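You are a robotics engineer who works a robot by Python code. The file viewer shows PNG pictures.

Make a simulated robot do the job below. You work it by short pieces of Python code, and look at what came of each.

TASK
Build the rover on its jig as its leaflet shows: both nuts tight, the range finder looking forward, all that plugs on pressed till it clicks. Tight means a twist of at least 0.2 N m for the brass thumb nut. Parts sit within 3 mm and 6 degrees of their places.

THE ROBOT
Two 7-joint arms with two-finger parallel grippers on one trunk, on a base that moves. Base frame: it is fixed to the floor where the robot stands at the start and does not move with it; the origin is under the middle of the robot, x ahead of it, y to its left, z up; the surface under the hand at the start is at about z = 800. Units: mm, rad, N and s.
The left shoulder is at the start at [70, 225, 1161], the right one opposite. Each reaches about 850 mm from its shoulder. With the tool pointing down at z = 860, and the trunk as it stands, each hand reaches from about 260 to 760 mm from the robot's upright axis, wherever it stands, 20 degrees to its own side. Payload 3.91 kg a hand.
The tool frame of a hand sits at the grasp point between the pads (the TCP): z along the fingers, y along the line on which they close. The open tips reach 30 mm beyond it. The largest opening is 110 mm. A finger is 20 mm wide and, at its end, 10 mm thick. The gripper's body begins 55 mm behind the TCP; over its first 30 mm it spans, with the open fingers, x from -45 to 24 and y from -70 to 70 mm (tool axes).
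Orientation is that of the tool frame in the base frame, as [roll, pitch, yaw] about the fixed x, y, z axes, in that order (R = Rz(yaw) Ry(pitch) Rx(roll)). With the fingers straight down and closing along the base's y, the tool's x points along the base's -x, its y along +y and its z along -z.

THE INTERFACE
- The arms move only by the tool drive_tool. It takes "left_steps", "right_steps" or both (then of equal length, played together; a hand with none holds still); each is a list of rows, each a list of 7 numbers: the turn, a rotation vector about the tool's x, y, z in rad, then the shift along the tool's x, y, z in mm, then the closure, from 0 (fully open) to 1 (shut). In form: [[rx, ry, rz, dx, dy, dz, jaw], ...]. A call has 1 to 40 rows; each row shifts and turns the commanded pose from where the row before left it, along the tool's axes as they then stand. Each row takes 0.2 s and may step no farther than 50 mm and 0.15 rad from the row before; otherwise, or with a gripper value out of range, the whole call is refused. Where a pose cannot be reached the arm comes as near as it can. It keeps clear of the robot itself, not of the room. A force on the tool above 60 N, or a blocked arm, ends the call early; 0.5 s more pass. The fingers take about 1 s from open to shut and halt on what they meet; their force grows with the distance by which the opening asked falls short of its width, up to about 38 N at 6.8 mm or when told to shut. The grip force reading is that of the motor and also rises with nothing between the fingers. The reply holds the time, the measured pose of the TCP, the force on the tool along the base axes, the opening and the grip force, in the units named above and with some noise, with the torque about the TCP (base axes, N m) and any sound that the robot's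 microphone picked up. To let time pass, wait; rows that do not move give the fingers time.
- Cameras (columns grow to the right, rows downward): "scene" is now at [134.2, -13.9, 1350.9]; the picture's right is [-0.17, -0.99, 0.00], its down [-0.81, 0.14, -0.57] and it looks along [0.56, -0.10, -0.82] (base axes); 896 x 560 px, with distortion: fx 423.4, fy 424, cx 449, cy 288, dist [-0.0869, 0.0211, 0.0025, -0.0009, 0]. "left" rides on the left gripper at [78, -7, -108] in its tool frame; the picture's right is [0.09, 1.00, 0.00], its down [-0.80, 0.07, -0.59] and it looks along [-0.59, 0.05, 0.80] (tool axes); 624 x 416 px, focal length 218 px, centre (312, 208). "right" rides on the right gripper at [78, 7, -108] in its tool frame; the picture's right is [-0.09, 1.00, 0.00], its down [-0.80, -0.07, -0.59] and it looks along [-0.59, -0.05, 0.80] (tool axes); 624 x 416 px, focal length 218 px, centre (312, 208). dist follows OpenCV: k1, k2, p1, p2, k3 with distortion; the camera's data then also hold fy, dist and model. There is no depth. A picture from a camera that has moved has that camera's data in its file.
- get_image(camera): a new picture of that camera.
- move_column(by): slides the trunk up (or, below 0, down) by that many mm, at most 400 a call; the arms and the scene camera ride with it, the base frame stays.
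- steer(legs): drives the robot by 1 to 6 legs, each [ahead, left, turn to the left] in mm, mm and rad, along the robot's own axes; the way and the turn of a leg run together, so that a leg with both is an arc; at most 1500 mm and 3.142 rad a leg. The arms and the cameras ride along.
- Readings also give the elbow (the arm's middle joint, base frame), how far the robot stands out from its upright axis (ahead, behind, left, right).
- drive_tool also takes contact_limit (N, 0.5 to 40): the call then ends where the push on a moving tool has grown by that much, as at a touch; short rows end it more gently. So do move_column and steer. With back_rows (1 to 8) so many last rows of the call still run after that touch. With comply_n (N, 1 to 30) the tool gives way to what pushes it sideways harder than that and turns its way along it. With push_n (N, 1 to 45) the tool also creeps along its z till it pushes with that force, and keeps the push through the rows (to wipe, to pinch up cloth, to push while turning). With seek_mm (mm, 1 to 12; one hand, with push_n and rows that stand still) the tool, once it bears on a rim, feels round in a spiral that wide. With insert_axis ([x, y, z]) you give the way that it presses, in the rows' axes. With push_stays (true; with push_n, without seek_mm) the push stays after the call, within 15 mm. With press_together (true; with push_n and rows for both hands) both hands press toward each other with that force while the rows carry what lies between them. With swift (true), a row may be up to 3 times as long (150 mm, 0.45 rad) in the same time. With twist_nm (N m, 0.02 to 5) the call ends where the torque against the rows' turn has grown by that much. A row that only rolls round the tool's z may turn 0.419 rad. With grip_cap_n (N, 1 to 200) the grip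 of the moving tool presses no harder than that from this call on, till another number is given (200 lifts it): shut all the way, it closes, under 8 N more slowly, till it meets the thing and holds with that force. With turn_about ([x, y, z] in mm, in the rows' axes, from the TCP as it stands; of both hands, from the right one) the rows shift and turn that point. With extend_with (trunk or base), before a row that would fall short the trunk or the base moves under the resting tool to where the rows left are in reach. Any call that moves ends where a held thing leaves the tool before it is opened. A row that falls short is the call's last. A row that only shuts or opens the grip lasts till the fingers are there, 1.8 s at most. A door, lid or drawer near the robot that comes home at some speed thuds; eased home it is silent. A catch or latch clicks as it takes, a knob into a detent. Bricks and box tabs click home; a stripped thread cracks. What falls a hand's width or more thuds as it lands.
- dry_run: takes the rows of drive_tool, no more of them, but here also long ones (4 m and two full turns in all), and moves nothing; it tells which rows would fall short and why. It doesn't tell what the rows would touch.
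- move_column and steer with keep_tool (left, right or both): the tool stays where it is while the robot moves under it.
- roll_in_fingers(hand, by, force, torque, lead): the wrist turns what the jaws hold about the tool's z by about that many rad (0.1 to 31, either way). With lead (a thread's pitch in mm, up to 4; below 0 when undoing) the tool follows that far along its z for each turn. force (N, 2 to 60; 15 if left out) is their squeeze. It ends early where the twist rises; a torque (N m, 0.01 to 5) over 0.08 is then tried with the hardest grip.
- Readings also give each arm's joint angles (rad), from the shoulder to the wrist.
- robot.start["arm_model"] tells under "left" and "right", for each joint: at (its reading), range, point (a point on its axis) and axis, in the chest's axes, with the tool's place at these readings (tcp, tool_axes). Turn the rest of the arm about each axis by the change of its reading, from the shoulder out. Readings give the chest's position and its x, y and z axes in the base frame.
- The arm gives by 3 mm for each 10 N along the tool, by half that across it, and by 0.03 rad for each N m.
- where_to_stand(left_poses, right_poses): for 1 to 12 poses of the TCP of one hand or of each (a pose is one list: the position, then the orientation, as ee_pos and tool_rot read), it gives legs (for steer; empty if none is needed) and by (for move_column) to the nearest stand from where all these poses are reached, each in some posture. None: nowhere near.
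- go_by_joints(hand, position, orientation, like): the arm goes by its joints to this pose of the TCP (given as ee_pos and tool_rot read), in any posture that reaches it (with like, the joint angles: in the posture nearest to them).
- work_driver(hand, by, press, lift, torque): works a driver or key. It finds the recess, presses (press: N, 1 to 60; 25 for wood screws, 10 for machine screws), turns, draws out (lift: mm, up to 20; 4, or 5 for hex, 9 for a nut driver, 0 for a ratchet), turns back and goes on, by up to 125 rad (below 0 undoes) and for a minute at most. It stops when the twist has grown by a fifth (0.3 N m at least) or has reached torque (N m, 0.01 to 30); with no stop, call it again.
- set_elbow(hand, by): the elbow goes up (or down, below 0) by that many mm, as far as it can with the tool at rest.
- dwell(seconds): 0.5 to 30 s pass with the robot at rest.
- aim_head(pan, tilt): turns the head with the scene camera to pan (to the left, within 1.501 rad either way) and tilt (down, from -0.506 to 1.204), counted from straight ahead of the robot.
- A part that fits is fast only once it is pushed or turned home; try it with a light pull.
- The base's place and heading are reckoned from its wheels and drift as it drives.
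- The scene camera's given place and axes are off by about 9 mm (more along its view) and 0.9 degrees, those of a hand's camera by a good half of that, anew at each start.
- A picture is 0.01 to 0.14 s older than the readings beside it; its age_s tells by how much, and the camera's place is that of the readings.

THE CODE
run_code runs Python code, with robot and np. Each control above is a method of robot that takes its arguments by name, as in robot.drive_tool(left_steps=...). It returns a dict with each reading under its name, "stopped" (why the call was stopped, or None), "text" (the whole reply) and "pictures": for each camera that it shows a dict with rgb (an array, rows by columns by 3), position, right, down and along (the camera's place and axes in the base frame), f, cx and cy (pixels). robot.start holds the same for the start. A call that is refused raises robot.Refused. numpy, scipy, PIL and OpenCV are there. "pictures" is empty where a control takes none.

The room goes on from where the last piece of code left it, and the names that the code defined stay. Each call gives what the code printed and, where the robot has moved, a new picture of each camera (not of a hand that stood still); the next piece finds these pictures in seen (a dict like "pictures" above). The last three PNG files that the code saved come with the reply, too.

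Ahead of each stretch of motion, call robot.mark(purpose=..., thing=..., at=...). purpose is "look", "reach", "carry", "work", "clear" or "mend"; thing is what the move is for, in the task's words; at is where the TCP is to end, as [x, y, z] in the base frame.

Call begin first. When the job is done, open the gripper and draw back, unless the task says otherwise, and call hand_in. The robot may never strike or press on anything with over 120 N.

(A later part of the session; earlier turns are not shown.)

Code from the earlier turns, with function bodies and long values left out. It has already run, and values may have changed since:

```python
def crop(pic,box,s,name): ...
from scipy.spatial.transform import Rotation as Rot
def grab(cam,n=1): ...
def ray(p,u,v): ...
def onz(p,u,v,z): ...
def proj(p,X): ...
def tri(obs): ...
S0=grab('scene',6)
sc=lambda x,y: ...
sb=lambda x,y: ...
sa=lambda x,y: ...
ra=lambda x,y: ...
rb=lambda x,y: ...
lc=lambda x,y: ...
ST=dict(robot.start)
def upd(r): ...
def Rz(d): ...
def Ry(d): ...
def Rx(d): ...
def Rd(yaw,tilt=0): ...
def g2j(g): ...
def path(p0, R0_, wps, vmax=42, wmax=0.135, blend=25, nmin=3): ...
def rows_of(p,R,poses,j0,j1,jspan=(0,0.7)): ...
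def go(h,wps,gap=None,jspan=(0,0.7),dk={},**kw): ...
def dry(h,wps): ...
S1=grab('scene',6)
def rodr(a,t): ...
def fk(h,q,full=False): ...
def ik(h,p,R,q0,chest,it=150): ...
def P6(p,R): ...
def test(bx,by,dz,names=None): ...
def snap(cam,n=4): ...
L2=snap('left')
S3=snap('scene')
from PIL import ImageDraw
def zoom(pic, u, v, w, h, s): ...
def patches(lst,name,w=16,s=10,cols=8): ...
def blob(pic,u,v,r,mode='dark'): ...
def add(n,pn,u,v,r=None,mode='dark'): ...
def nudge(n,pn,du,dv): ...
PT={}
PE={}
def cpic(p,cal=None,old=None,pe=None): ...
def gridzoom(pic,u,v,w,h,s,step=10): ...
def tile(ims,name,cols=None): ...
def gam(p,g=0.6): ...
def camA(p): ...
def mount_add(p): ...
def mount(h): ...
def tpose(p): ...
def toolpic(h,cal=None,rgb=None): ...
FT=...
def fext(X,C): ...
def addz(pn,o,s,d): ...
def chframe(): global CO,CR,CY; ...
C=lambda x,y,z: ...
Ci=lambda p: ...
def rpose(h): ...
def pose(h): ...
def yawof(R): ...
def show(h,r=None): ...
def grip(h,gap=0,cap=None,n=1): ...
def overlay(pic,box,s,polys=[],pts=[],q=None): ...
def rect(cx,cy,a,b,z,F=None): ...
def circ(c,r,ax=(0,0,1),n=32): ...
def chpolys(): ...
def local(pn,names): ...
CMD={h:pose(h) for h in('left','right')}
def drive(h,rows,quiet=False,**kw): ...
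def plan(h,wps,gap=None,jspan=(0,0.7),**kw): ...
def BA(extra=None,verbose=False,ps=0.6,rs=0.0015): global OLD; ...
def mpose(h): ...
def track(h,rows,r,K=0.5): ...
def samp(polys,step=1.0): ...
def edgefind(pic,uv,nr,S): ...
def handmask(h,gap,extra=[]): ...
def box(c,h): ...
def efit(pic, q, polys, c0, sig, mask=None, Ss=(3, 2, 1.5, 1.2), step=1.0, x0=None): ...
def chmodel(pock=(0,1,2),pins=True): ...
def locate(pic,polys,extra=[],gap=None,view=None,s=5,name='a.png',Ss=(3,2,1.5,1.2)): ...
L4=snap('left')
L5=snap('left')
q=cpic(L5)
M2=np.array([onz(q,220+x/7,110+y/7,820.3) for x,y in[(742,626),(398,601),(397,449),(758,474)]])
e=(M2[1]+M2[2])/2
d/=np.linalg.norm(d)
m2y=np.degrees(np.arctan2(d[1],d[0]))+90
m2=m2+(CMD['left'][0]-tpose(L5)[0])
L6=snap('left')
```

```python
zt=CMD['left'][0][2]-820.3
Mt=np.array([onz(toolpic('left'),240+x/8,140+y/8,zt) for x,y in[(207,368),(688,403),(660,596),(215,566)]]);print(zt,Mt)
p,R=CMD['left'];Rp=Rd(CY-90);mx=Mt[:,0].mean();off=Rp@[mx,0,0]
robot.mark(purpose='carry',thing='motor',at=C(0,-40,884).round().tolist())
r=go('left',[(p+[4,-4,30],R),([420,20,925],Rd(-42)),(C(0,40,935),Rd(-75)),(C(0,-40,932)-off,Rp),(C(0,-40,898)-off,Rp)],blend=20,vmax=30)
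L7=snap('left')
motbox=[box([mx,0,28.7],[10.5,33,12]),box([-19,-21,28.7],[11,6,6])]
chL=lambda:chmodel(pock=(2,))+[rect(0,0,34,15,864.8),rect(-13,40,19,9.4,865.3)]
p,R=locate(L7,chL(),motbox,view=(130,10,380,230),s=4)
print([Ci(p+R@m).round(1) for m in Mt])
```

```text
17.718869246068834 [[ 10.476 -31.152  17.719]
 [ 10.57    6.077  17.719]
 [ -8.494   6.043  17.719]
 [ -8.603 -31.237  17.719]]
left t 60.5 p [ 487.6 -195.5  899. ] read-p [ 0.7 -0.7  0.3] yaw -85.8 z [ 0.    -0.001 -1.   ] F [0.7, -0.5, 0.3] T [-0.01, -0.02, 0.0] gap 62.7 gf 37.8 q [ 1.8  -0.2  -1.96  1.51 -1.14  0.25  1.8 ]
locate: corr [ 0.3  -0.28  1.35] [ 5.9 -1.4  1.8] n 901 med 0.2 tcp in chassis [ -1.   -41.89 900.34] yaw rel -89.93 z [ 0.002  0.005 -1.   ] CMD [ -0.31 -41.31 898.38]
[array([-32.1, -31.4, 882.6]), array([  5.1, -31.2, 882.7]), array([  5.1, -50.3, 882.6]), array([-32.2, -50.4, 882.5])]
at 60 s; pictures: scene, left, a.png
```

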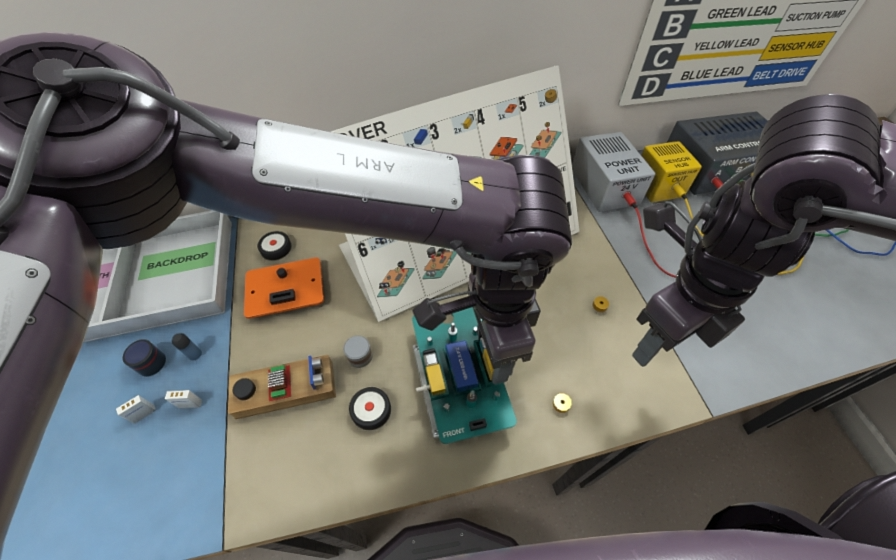

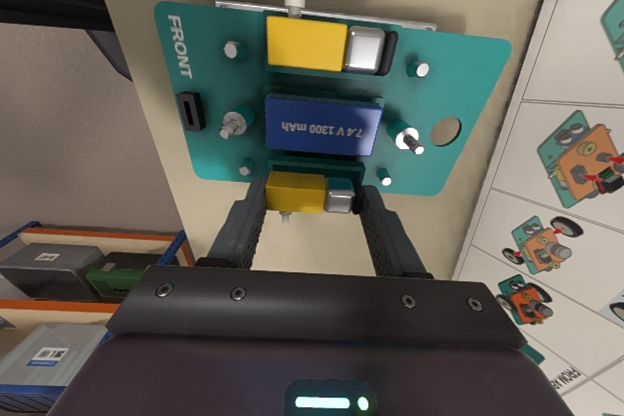

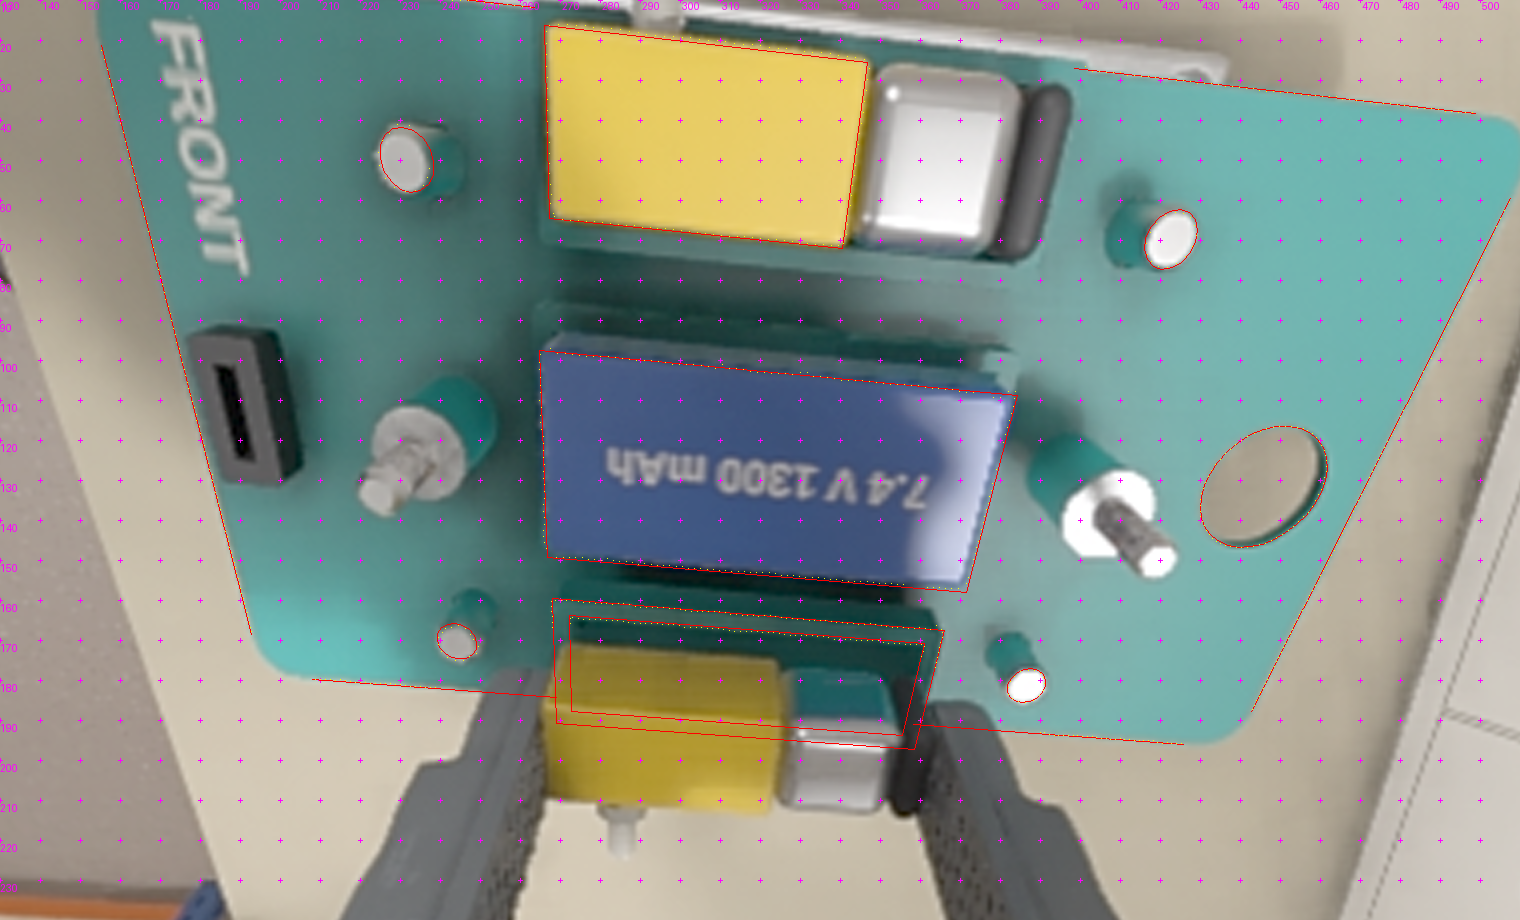

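```python
def fuse(h,p,R,K=0.65):
    a,A=CMD[h];CMD[h]=(a+K*(p-a),Rot.from_rotvec(K*Rot.from_matrix(R@A.T).as_rotvec()).as_matrix()@A)
fuse('left',p,R)
r=go('left',[(C(0,-40,895)-off,Rp),(C(0,-40,883)-off,Rp)],vmax=3,blend=1,dk=dict(contact_limit=5))
L8=snap('left')
p,R=locate(L8,chL(),motbox,view=(220,120,180,120),s=7)
print([Ci(p+R@m).round(1) for m in Mt])
```

```text
left t 62.4 p [ 488.1 -194.8  883.9] read-p [ 0.7 -0.6  0.2] yaw -85.7 z [-0.    -0.006 -1.   ] F [0.7, -0.1, 3.9] T [0.05, -0.06, 0.01] gap 62.7 gf 38.2 q [ 1.77 -0.2  -1.98  1.5  -1.12  0.22  1.79]
locate: corr [0.15 0.31 2.18] [ 2.4 -3.8  2.9] n 732 med 0.2 tcp in chassis [ -0.59 -40.65 886.05] yaw rel -89.84 z [ 0.004 -0.004 -1.   ] CMD [ -0.13 -41.08 883.32]
[array([-31.7, -30.3, 868.2]), array([  5.5, -30.1, 868.3]), array([  5.5, -49.2, 868.4]), array([-31.7, -49.4, 868.3])]
at 62 s; pictures: scene, left, a.png
```

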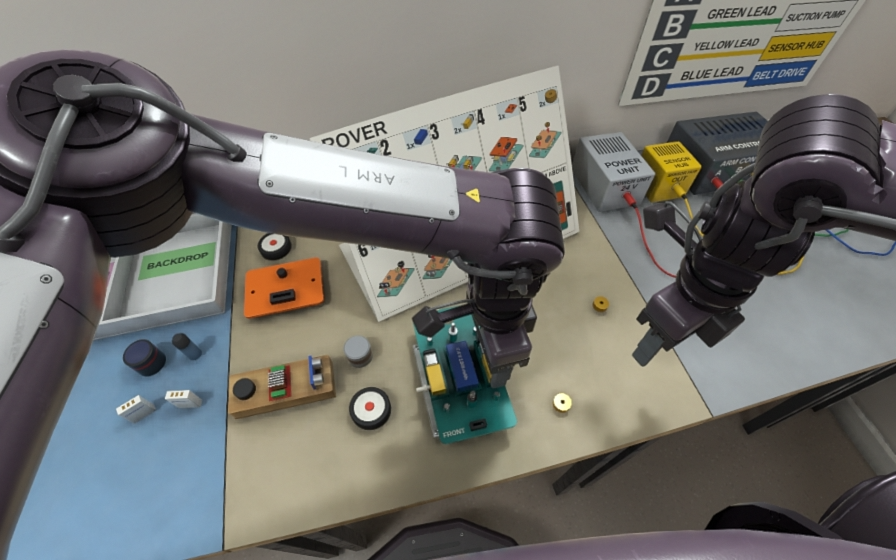

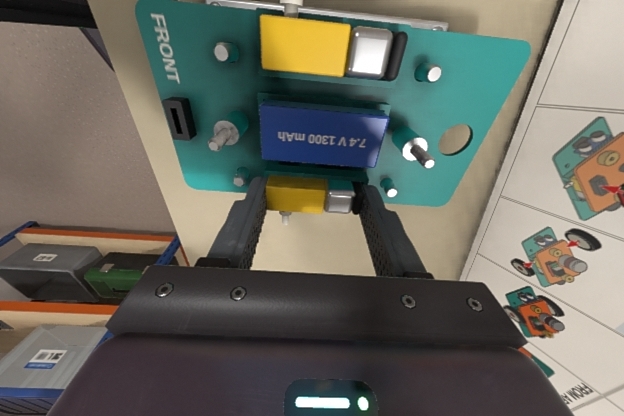

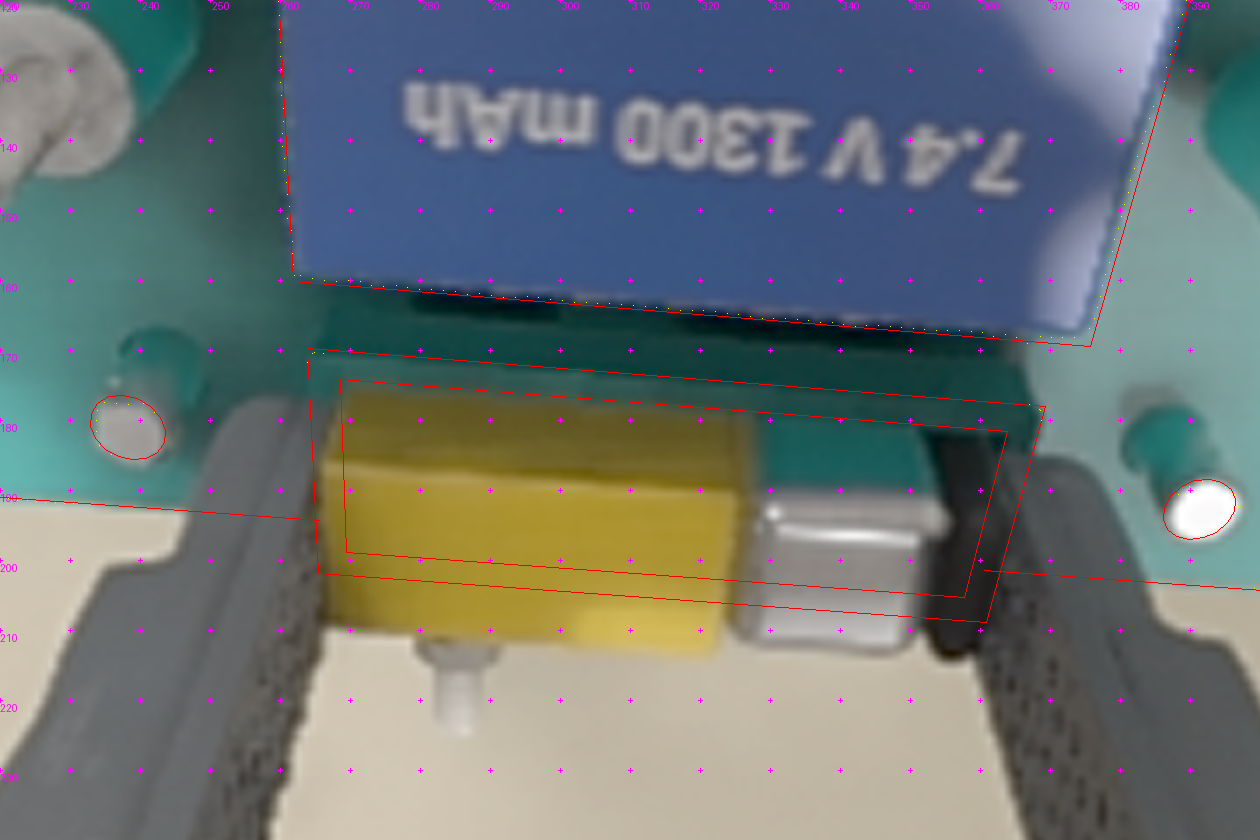

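```python
robot.mark(purpose='clear',thing='motor',at=C(0,-40,950).round().tolist())
r=grip('left',gap=70)
L9=snap('left')
cp=lambda n:cpic(globals()[n],pe=PE.get(n))
print('TL',tri([(cp('S0'),355,58.6),(cp('S3'),311,134),(cp('L2'),196,208)]))
print('TR',tri([(cpic(S1),583.5,6),(cp('S3'),561,65)]))
print('BL',tri([(cp('S0'),412.4,247.6),(cp('S3'),380,321),(cp('L2'),214,50),(cp('L0'),175,116.7)]))
print('back',tri([(cp('S0'),370,183),(cp('L2'),256,151),(cp('L4'),283,267)]))
print('BR',tri([(cp('S0'),600.8,172),(cp('R0'),241.4,221.6),(cp('R2'),306,198)]))
tile([gridzoom(L4,275,200,100,80,7),gridzoom(L2,255,75,100,110,7)],'a.png');tile([gridzoom(S3,235,220,100,105,7),gridzoom(S0,270,160,100,95,7)],'b.png')
tile([gridzoom(gam(L9),220,120,180,120,6)],'c.png')
```

```text
left t 63.6 p [ 487.7 -193.9  883.9] read-p [2.3 1.1 0.4] yaw -85.8 z [ 0.002 -0.007 -1.   ] F [-0.5, -0.6, 0.0] T [-0.02, 0.02, 0.02] gap 70.1 gf 0.1 q [ 1.77 -0.2  -1.98  1.5  -1.13  0.22  1.79]
  | left_mean force: [-0.23, 0.27, -0.1]
  | right_mean force: [0.1, 0.13, -0.07]
TL (array([ 757.891,    8.413, 1063.551]), [2.1, 0.7, 1.8])
TR (array([ 887.53 , -388.612, 1063.199]), [1.0, 1.0])
BL (array([610.605, -39.892, 803.017]), [0.7, 0.5, 0.3, 0.2])
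back (array([789.974,  22.91 , 802.111]), [0.2, 2.1, 2.3])
BR (array([ 744.96 , -436.411,  803.255]), [1.8, 1.2, 2.2])
at 64 s; pictures: scene, left, a.png, b.png, c.png
```

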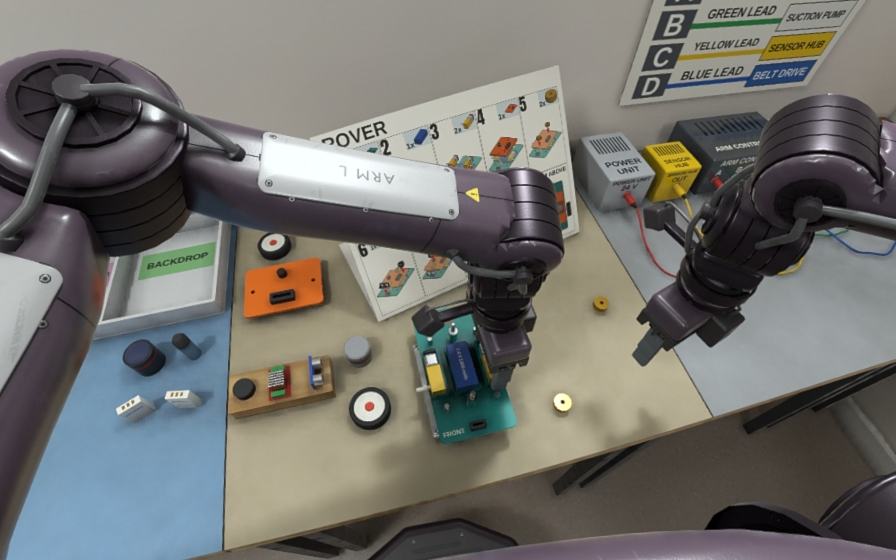

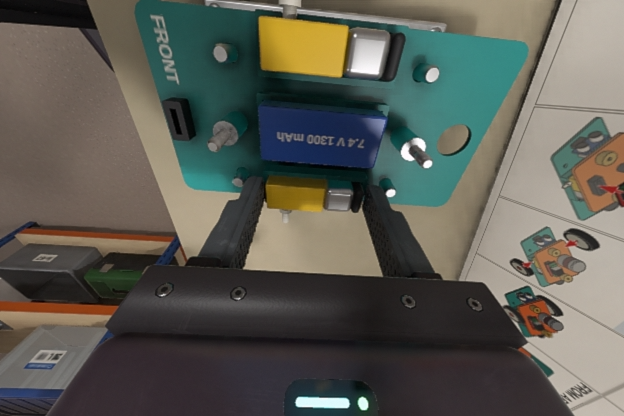

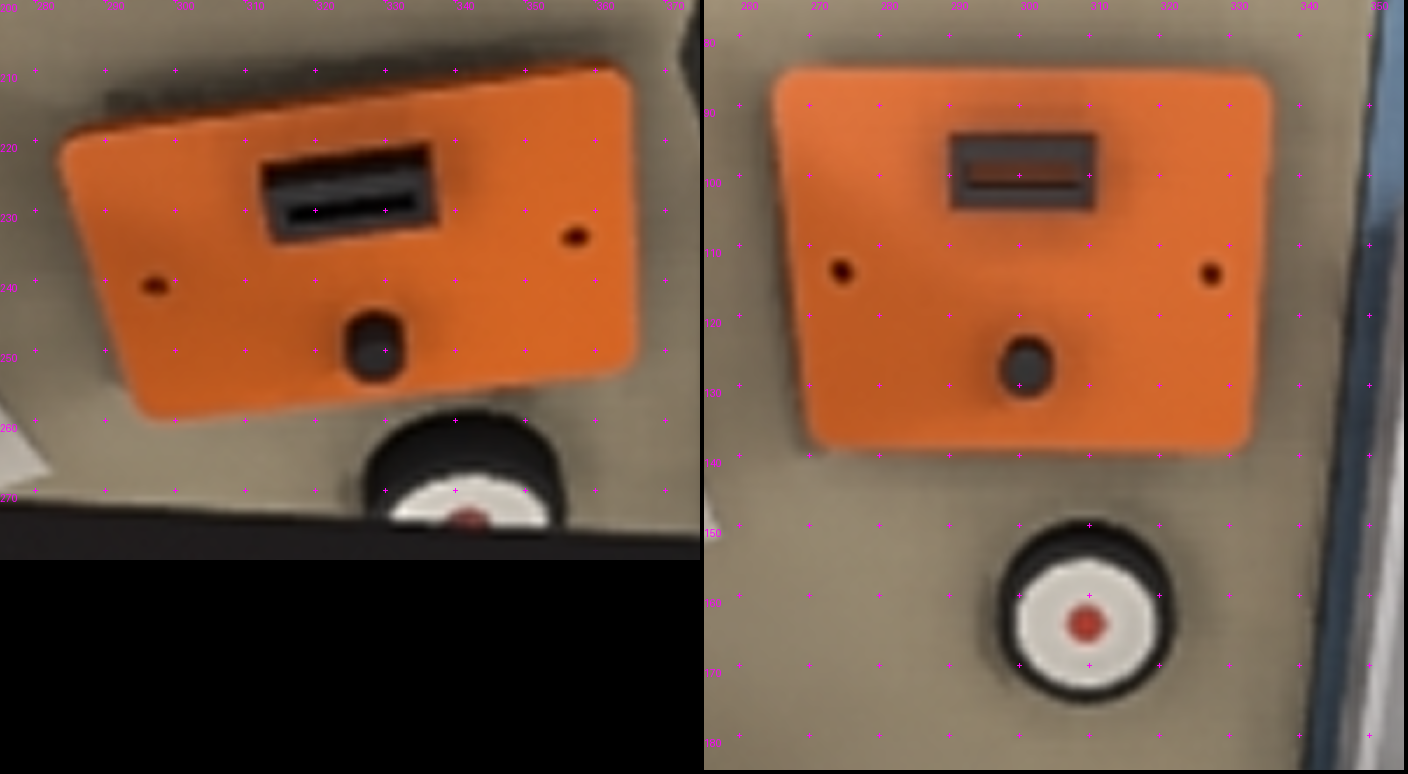

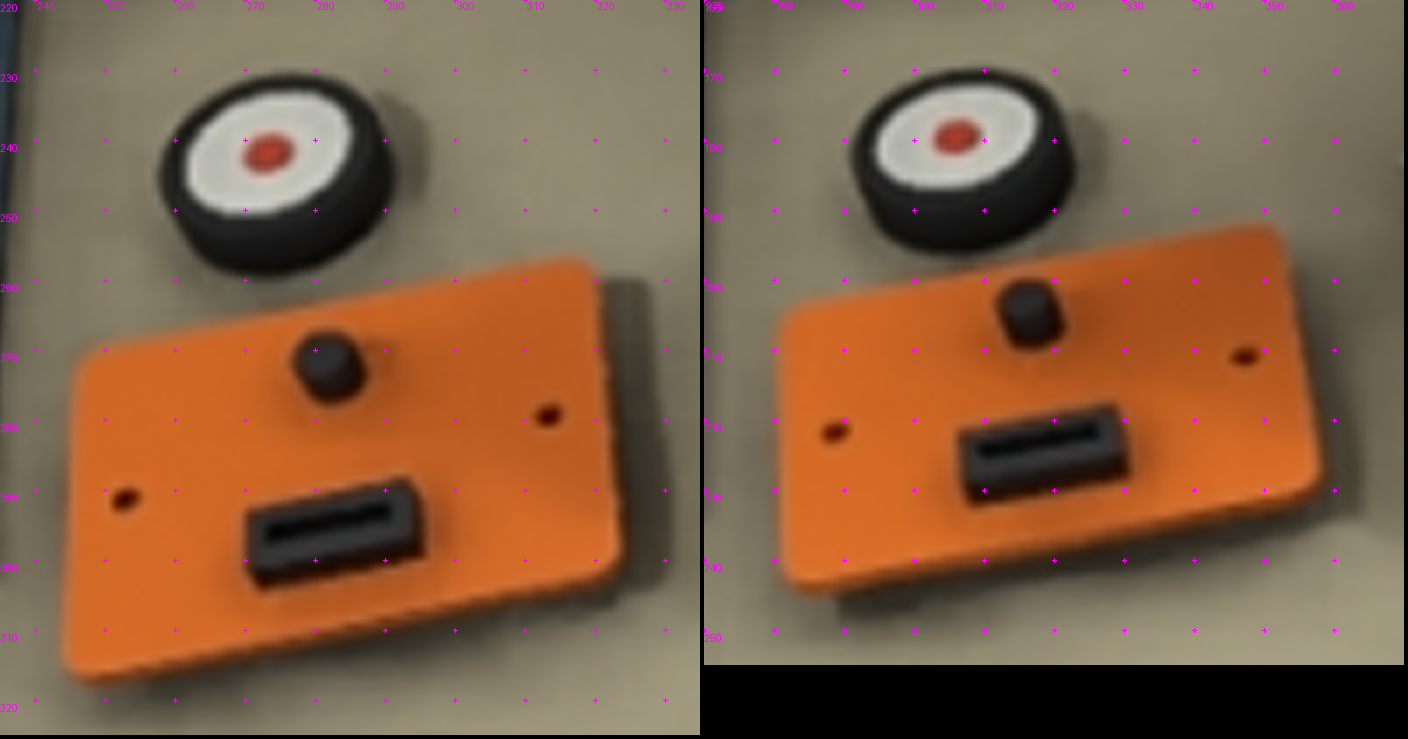

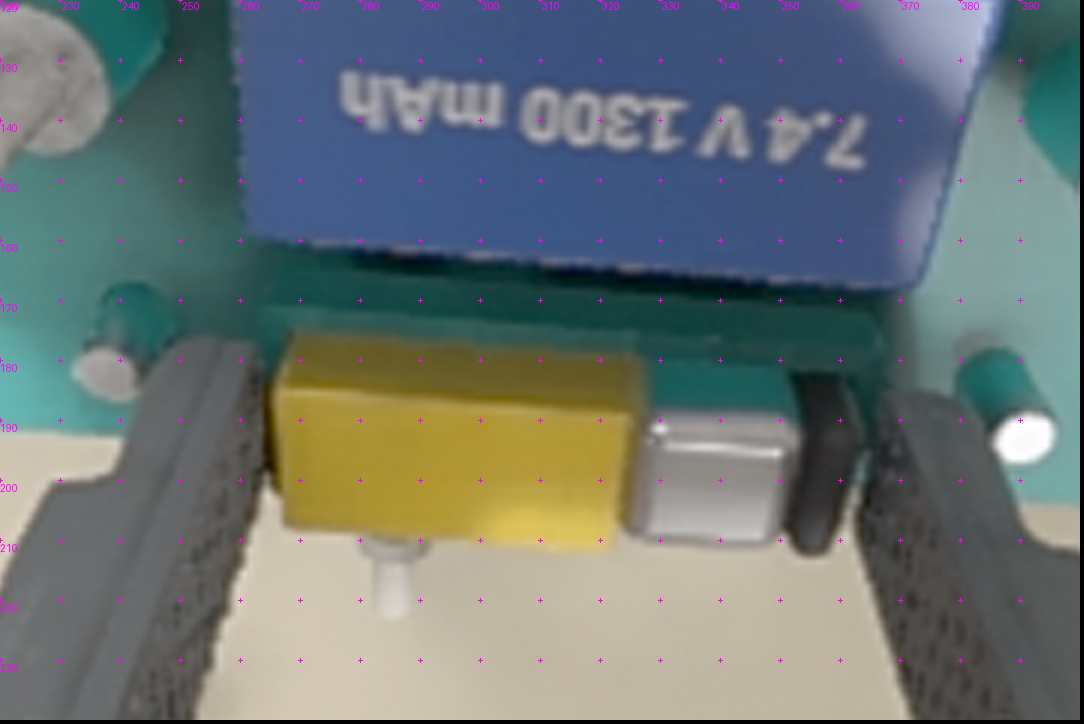

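```python
DO=(PT['dhL']+PT['dhR'])/2;d=PT['dhR']-PT['dhL'];DY=np.degrees(np.arctan2(d[1],d[0]));print(DO,DY)
Di=lambda p:(Rz(DY).T@(np.array(p)-DO)).round(1)
l2=lambda x,y:(cp('L2'),255+(x-704)/7,75+y/7);l4=lambda x,y:(cp('L4'),275+x/7,200+y/7);s3=lambda x,y:(cp('S3'),235+x/7,220+y/7)
for x,y in[(1020,68),(1030,452),(789,270),(1264,270)]: print(Di(onz(*l2(x,y),DO[2])))
for n,o in dict(peg=[l2(1027,372),l4(376,361),s3(323,354)],sc=[l2(1023,176),l4(352,210),s3(328,521)],s1=[l2(950,211),l4(271,246),s3(413,477)],s2=[l2(1097,211),l4(440,228),s3(243,510)]).items():
    X,e=tri(o);print(n,Di(X),e,Di(onz(*o[0],DO[2]+10)))
q=cpic(L7);print('stud',[Ci(onz(q,130+x/4,10+y/4,883.6)).round(1) for x,y in[(1138,561),(1177,558)]])
print('standoff',[(z,Ci(onz(q,130+1108/4,10+514/4,z)).round(1),Ci(onz(q,130+418/4,10+452/4,z)).round(1)) for z in(864,866,868)])
for yw,pp in[(4.3,C(0,0,895)),(-175.7,C(0,0,895)),(-85.7,C(0,-24,905)),(-85.7,C(0,24,905))]:
    print(yw,ik('left',pp,Rd(yw),[1.8,0,-2,1.5,-1.2,0.2,np.clip(3.2+np.radians(yw),-2.9,2.9)],np.array(ST['chest position']))[:3])
```

```text
[699.556 117.886 818.015] -85.63438025753372
[  0.8 -50.4   0. ]
[ 0.2 50.5  0. ]
[66.7 -0.2  0. ]
[-66.4  -1.4   0. ]
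peg [ 0.2 24.1 10.6] [0.1, 0.4, 0.4] [ 0.1 24.3 10. ]
sc [  0.1 -26.4  10.1] [0.0, 0.1, 0.1] [  0.1 -26.5  10. ]
s1 [ 20.2 -17.5   9. ] [0.2, 0.2, 0.2] [ 19.9 -17.7  10. ]
s2 [-19.6 -18.4  10.7] [0.1, 0.2, 0.3] [-19.6 -18.1  10. ]
stud [array([ 49.1,  -0.3, 883.6]), array([ 54.2,   0.6, 883.6])]
standoff [(864, array([ 51.9,  -0.2, 864. ]), array([-52.6,   0.1, 864. ])), (866, array([ 51. ,   0.4, 866. ]), array([-51.9,   0.7, 866. ])), (868, array([ 50.1,   1. , 868. ]), array([-51.3,   1.3, 868. ]))]
4.3 (array([ 1.431, -0.003, -1.602,  1.553, -1.466, -0.142,  3.002]), np.float64(80.06081458992735), np.float64(0.0))
-175.7 (array([ 1.853, -0.101, -2.031,  1.659, -1.061,  0.243,  0.26 ]), np.float64(2.3117794732821284e-13), np.float64(0.3004960483147547))
-85.7 (array([ 1.858, -0.166, -2.003,  1.582, -1.086,  0.282,  1.829]), np.float64(9.24880827837822e-14), np.float64(0.23536245490882865))
-85.7 (array([ 1.907, -0.031, -2.049,  1.754, -1.033,  0.25 ,  1.846]), np.float64(1.8269249788912717e-13), np.float64(0.37040805946854954))
at 64 s; pictures: none, as the robot has not moved
```

```python
dk0=DO+Rz(DY)@[0,-26.3,0];Rk=Rd(DY-90)
p,R=CMD['left']
robot.mark(purpose='reach',thing='deck',at=[*dk0[:2].round(),851])
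r=go('left',[(p+[0,0,68],R),([560,40,960],Rd(-135)),([dk0[0],dk0[1],925],Rk),([dk0[0],dk0[1],878],Rk)],gap=58,jspan=(0.3,0.8),blend=25)
L10=snap('left');S21=snap('scene')
def deckmodel(F):
    return [[F(-58,s*50,0),F(58,s*50,0)] for s in(-1,1)]+[[F(s*66,-42,0),F(s*66,42,0)] for s in(-1,1)]+[circ(F(s*52,0,0),3.2,F(0,0,1)-F(0,0,0),16) for s in(-1,1)]+[rect(0,-26,20,8.2,10,F),circ(F(0,24,10),7,F(0,0,1)-F(0,0,0))]
DF=lambda x,y,z:DO+Rz(DY)@np.array([x,y,z],float)
p,R=locate(L10,deckmodel(DF),view=(190,50,270,180),s=5.5)
print(Di(p),yawof(R)-DY)
tile([gridzoom(S21,400,290,190,165,6)],'b.png')
```

```text
left t 67.5 p [671.5 116.7 876.3] read-p [ 1.8 -0.6  1.1] yaw -175.6 z [-0.    -0.003 -1.   ] F [0.2, -0.3, 0.6] T [-0.03, 0.0, -0.01] gap 57.6 gf 0.0 q [ 1.8   0.43 -2.22  1.34 -1.07  0.32 -0.58]
locate: corr [ 1.97 -1.3   1.49] [-2.4  2.1 -1.8] n 477 med 0.09 tcp in chassis [207.29 254.58 877.75] yaw rel -180.03 z [-0.002 -0.005 -1.   ] CMD [206.87 255.28 877.61]
[  0.5 -26.2  59.7] -90.12006569620893
at 67 s; pictures: scene, left, a.png, b.png
```

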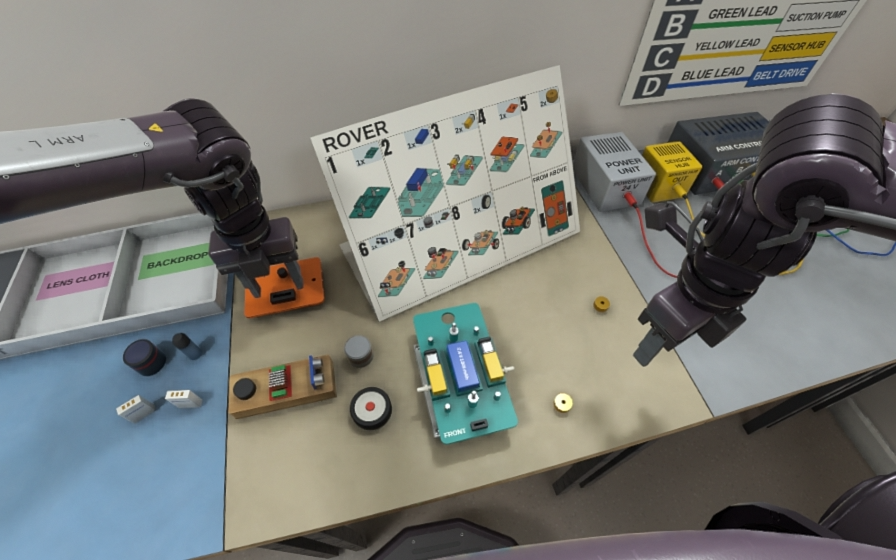

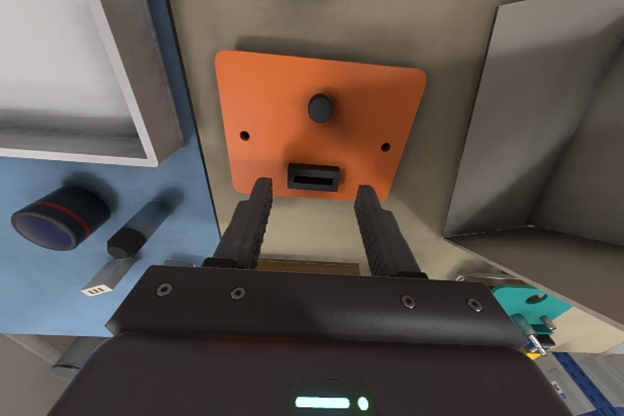

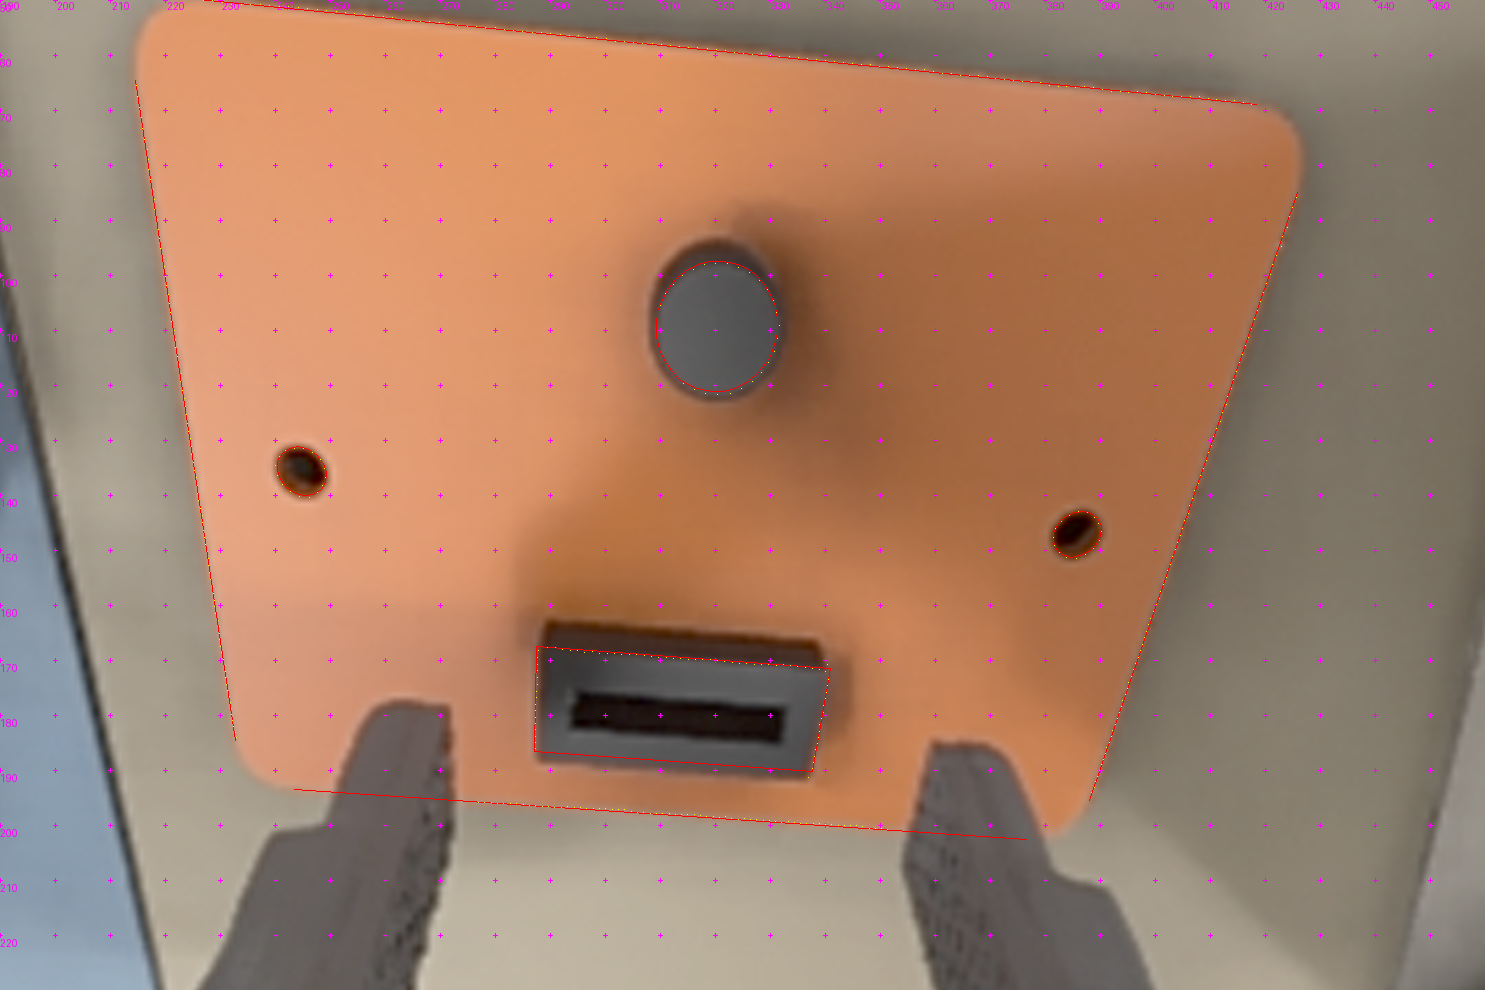

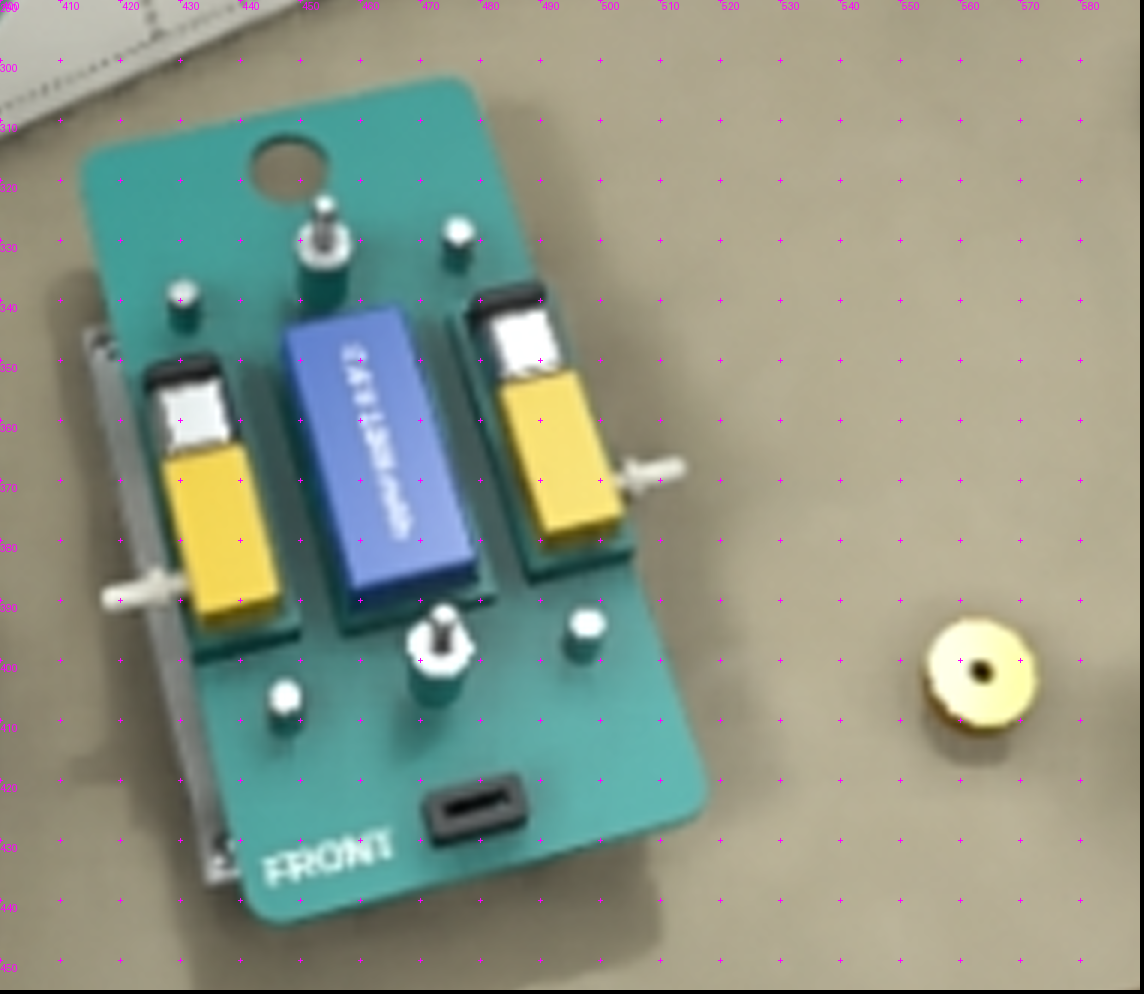

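```python
fuse('left',p,R)
r=go('left',[(DF(0,-26,33.0),Rk)],gap=52,vmax=9,dk=dict(contact_limit=5))
r=grip('left',n=2)
L11=snap('left')
def deckmodel(F):
    n=F(0,0,1)-F(0,0,0)
    return [[F(-58,s*50,0),F(58,s*50,0)] for s in(-1,1)]+[[F(s*66,-42,0),F(s*66,42,0)] for s in(-1,1)]+[circ(F(s*52,0,0),3.2,n,16) for s in(-1,1)]+[circ(F(0,24,10),7,n)]
def inhand(pic,model,o,R,sig=[2,2,2,.03,.03,.03],view=None,s=5,name='a.png',Ss=(4,3,2,1.5,1.2),mask=True):
    h=pic['cam'];q=toolpic(h);F=lambda x,y,z:o+R@np.array([x,y,z],float)
    x,PP,inf=efit(pic,q,model(F),o,sig,handmask(h,ST[h+'_finger_gap']) if mask else None,Ss=Ss,step=0.7)
    o2=o+x[:3];R2=Rot.from_rotvec(x[3:]).as_matrix()@R
    print('inhand o',o2.round(2),'dx',x[:3].round(2),'drot',np.degrees(x[3:]).round(2),'n',inf['n'],'med',inf['med'])
    if view is not None:
        z=overlay(gam(pic),view,s,PP,q=q);d=ImageDraw.Draw(z)
        for e in (inf['e']-view[:2])*s: d.point(tuple(e),fill=(255,255,0))
        z.save(name)
    return o2,R2
do,dR=inhand(L11,deckmodel,np.array([26.,0,33]),Rk.T@Rz(DY),view=(180,50,290,190))
```

```text
left t 69.3 p [672.7 117.2 850.2] read-p [ 2.1 -0.9 -0.7] yaw -175.7 z [-0.005 -0.002 -1.   ] F [-0.6, 0.0, -0.3] T [0.0, -0.04, 0.0] gap 51.7 gf 0.1 q [ 1.72  0.42 -2.2   1.28 -1.05  0.29 -0.6 ]
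left t 70.5 p [673.3 116.3 850.8] read-p [ 0.4 -1.7 -1.4] yaw -175.6 z [-0.002  0.    -1.   ] F [-0.2, -0.7, -0.1] T [-0.01, 0.04, -0.01] gap 39.6 gf 38.3 q [ 1.72  0.42 -2.2   1.29 -1.05  0.28 -0.6 ]
  | left_mean force: [0.1, 0.09, -0.05]
  | right_mean force: [-0.16, 0.05, -0.22]
inhand o [24.96  0.21 33.  ] dx [-1.04  0.21 -0.  ] drot [ 0.61  0.18 -0.42] n 519 med 0.08
at 71 s; pictures: scene, left, a.png
```

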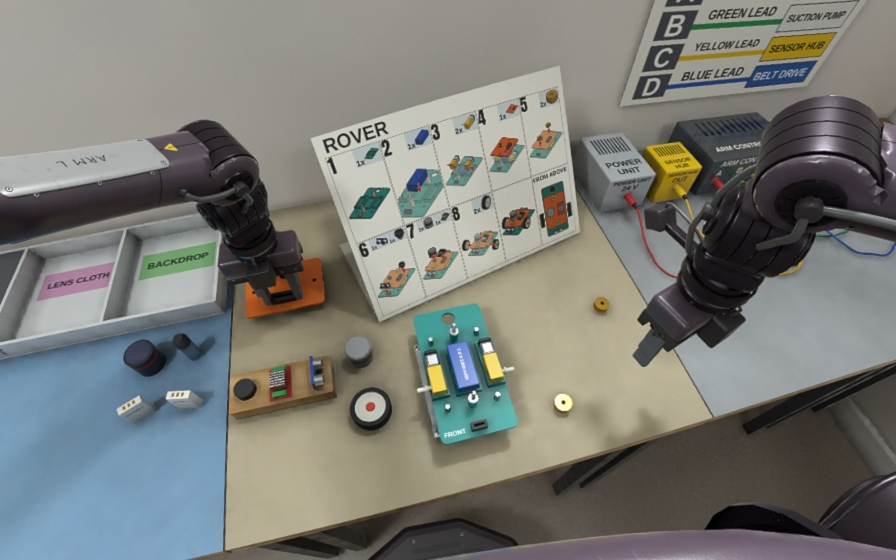

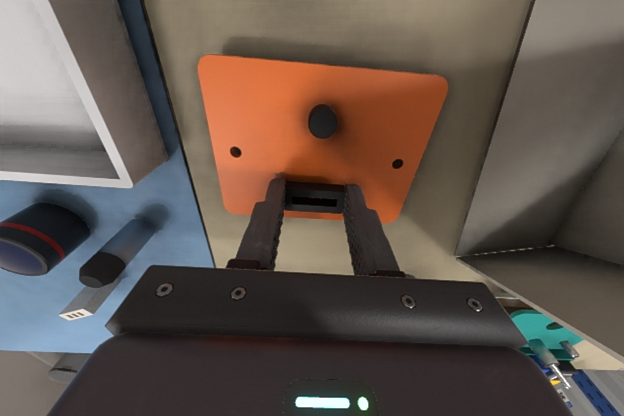

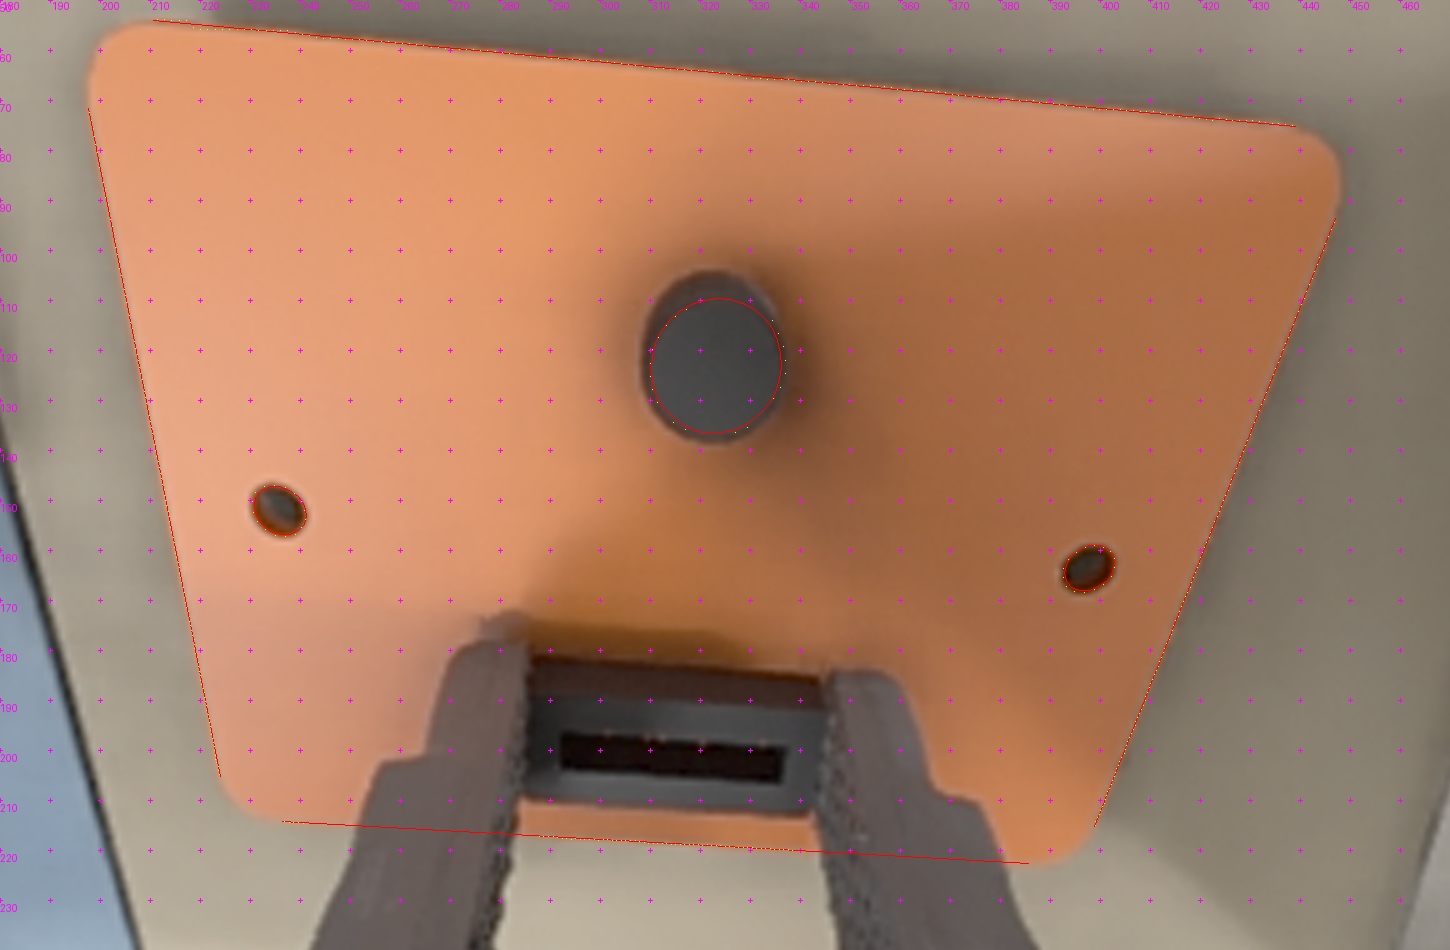

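```python
def toolfor(o,R,P,Q):
    Rt=Q@R.T;return np.array(P)-Rt@o,Rt
robot.mark(purpose='carry',thing='deck',at=C(0,-25,902).round().tolist())
p,R=CMD['left']
r=go('left',[(p+[0,0,22],R)],vmax=10)
L12=snap('left')
do2,dR2=inhand(L12,deckmodel,do,dR)
if np.linalg.norm(do2-do)<1.5 and not r['stopped']:
    do,dR=do2,dR2
    r=go('left',[(p+[-10,0,75],R),([565,60,940],Rd(-140)),toolfor(do,dR,C(0,0,912),CR),toolfor(do,dR,C(0,0,892),CR)],blend=20,vmax=28)
    L13=snap('left');S22=snap('scene')
    do,dR=inhand(L13,deckmodel,do,dR)
    dbox=lambda:[box(do+[0,0,1.5],[51.5,67.5,2])]
    p,R=locate(L13,chmodel(pock=(),pins=False),dbox(),view=(140,20,380,220),s=4)
    print([Ci(p+R@(do+dR@[s*52,0,-3])).round(2) for s in(-1,1)])
```

```text
left t 71.7 p [673.1 117.4 871.4] read-p [ 1.6 -1.6 -1. ] yaw -175.7 z [-0.002  0.    -1.   ] F [0.0, -0.8, -0.9] T [0.01, 0.01, 0.01] gap 39.6 gf 38.1 q [ 1.76  0.44 -2.18  1.31 -1.09  0.3  -0.6 ]
inhand o [24.95  0.07 33.04] dx [-0.01 -0.15  0.04] drot [-0.23  0.07  0.07] n 527 med 0.08
left t 76.0 p [ 486.1 -178.7  922.3] read-p [0.9 0.6 0.4] yaw -86.2 z [ 0.006 -0.001 -1.   ] F [0.0, 1.0, -1.1] T [-0.03, 0.0, 0.0] gap 39.6 gf 37.9 q [ 1.83 -0.13 -1.9   1.6  -1.2   0.24  1.8 ]
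inhand o [25.14  0.16 32.76] dx [ 0.19  0.09 -0.29] drot [ 0.18  0.22 -0.03] n 510 med 0.18
locate: corr [0.37 0.1  2.8 ] [-0.  -1.1  1.5] n 295 med 0.07 tcp in chassis [ -1.13 -24.68 925.08] yaw rel -90.41 z [ 0.008 -0.001 -1.   ] CMD [ -0.64 -24.69 924.27]
[array([-52.55,   0.44, 889.41]), array([ 51.45,   0.38, 889.16])]
at 76 s; pictures: scene, left, a.png
```

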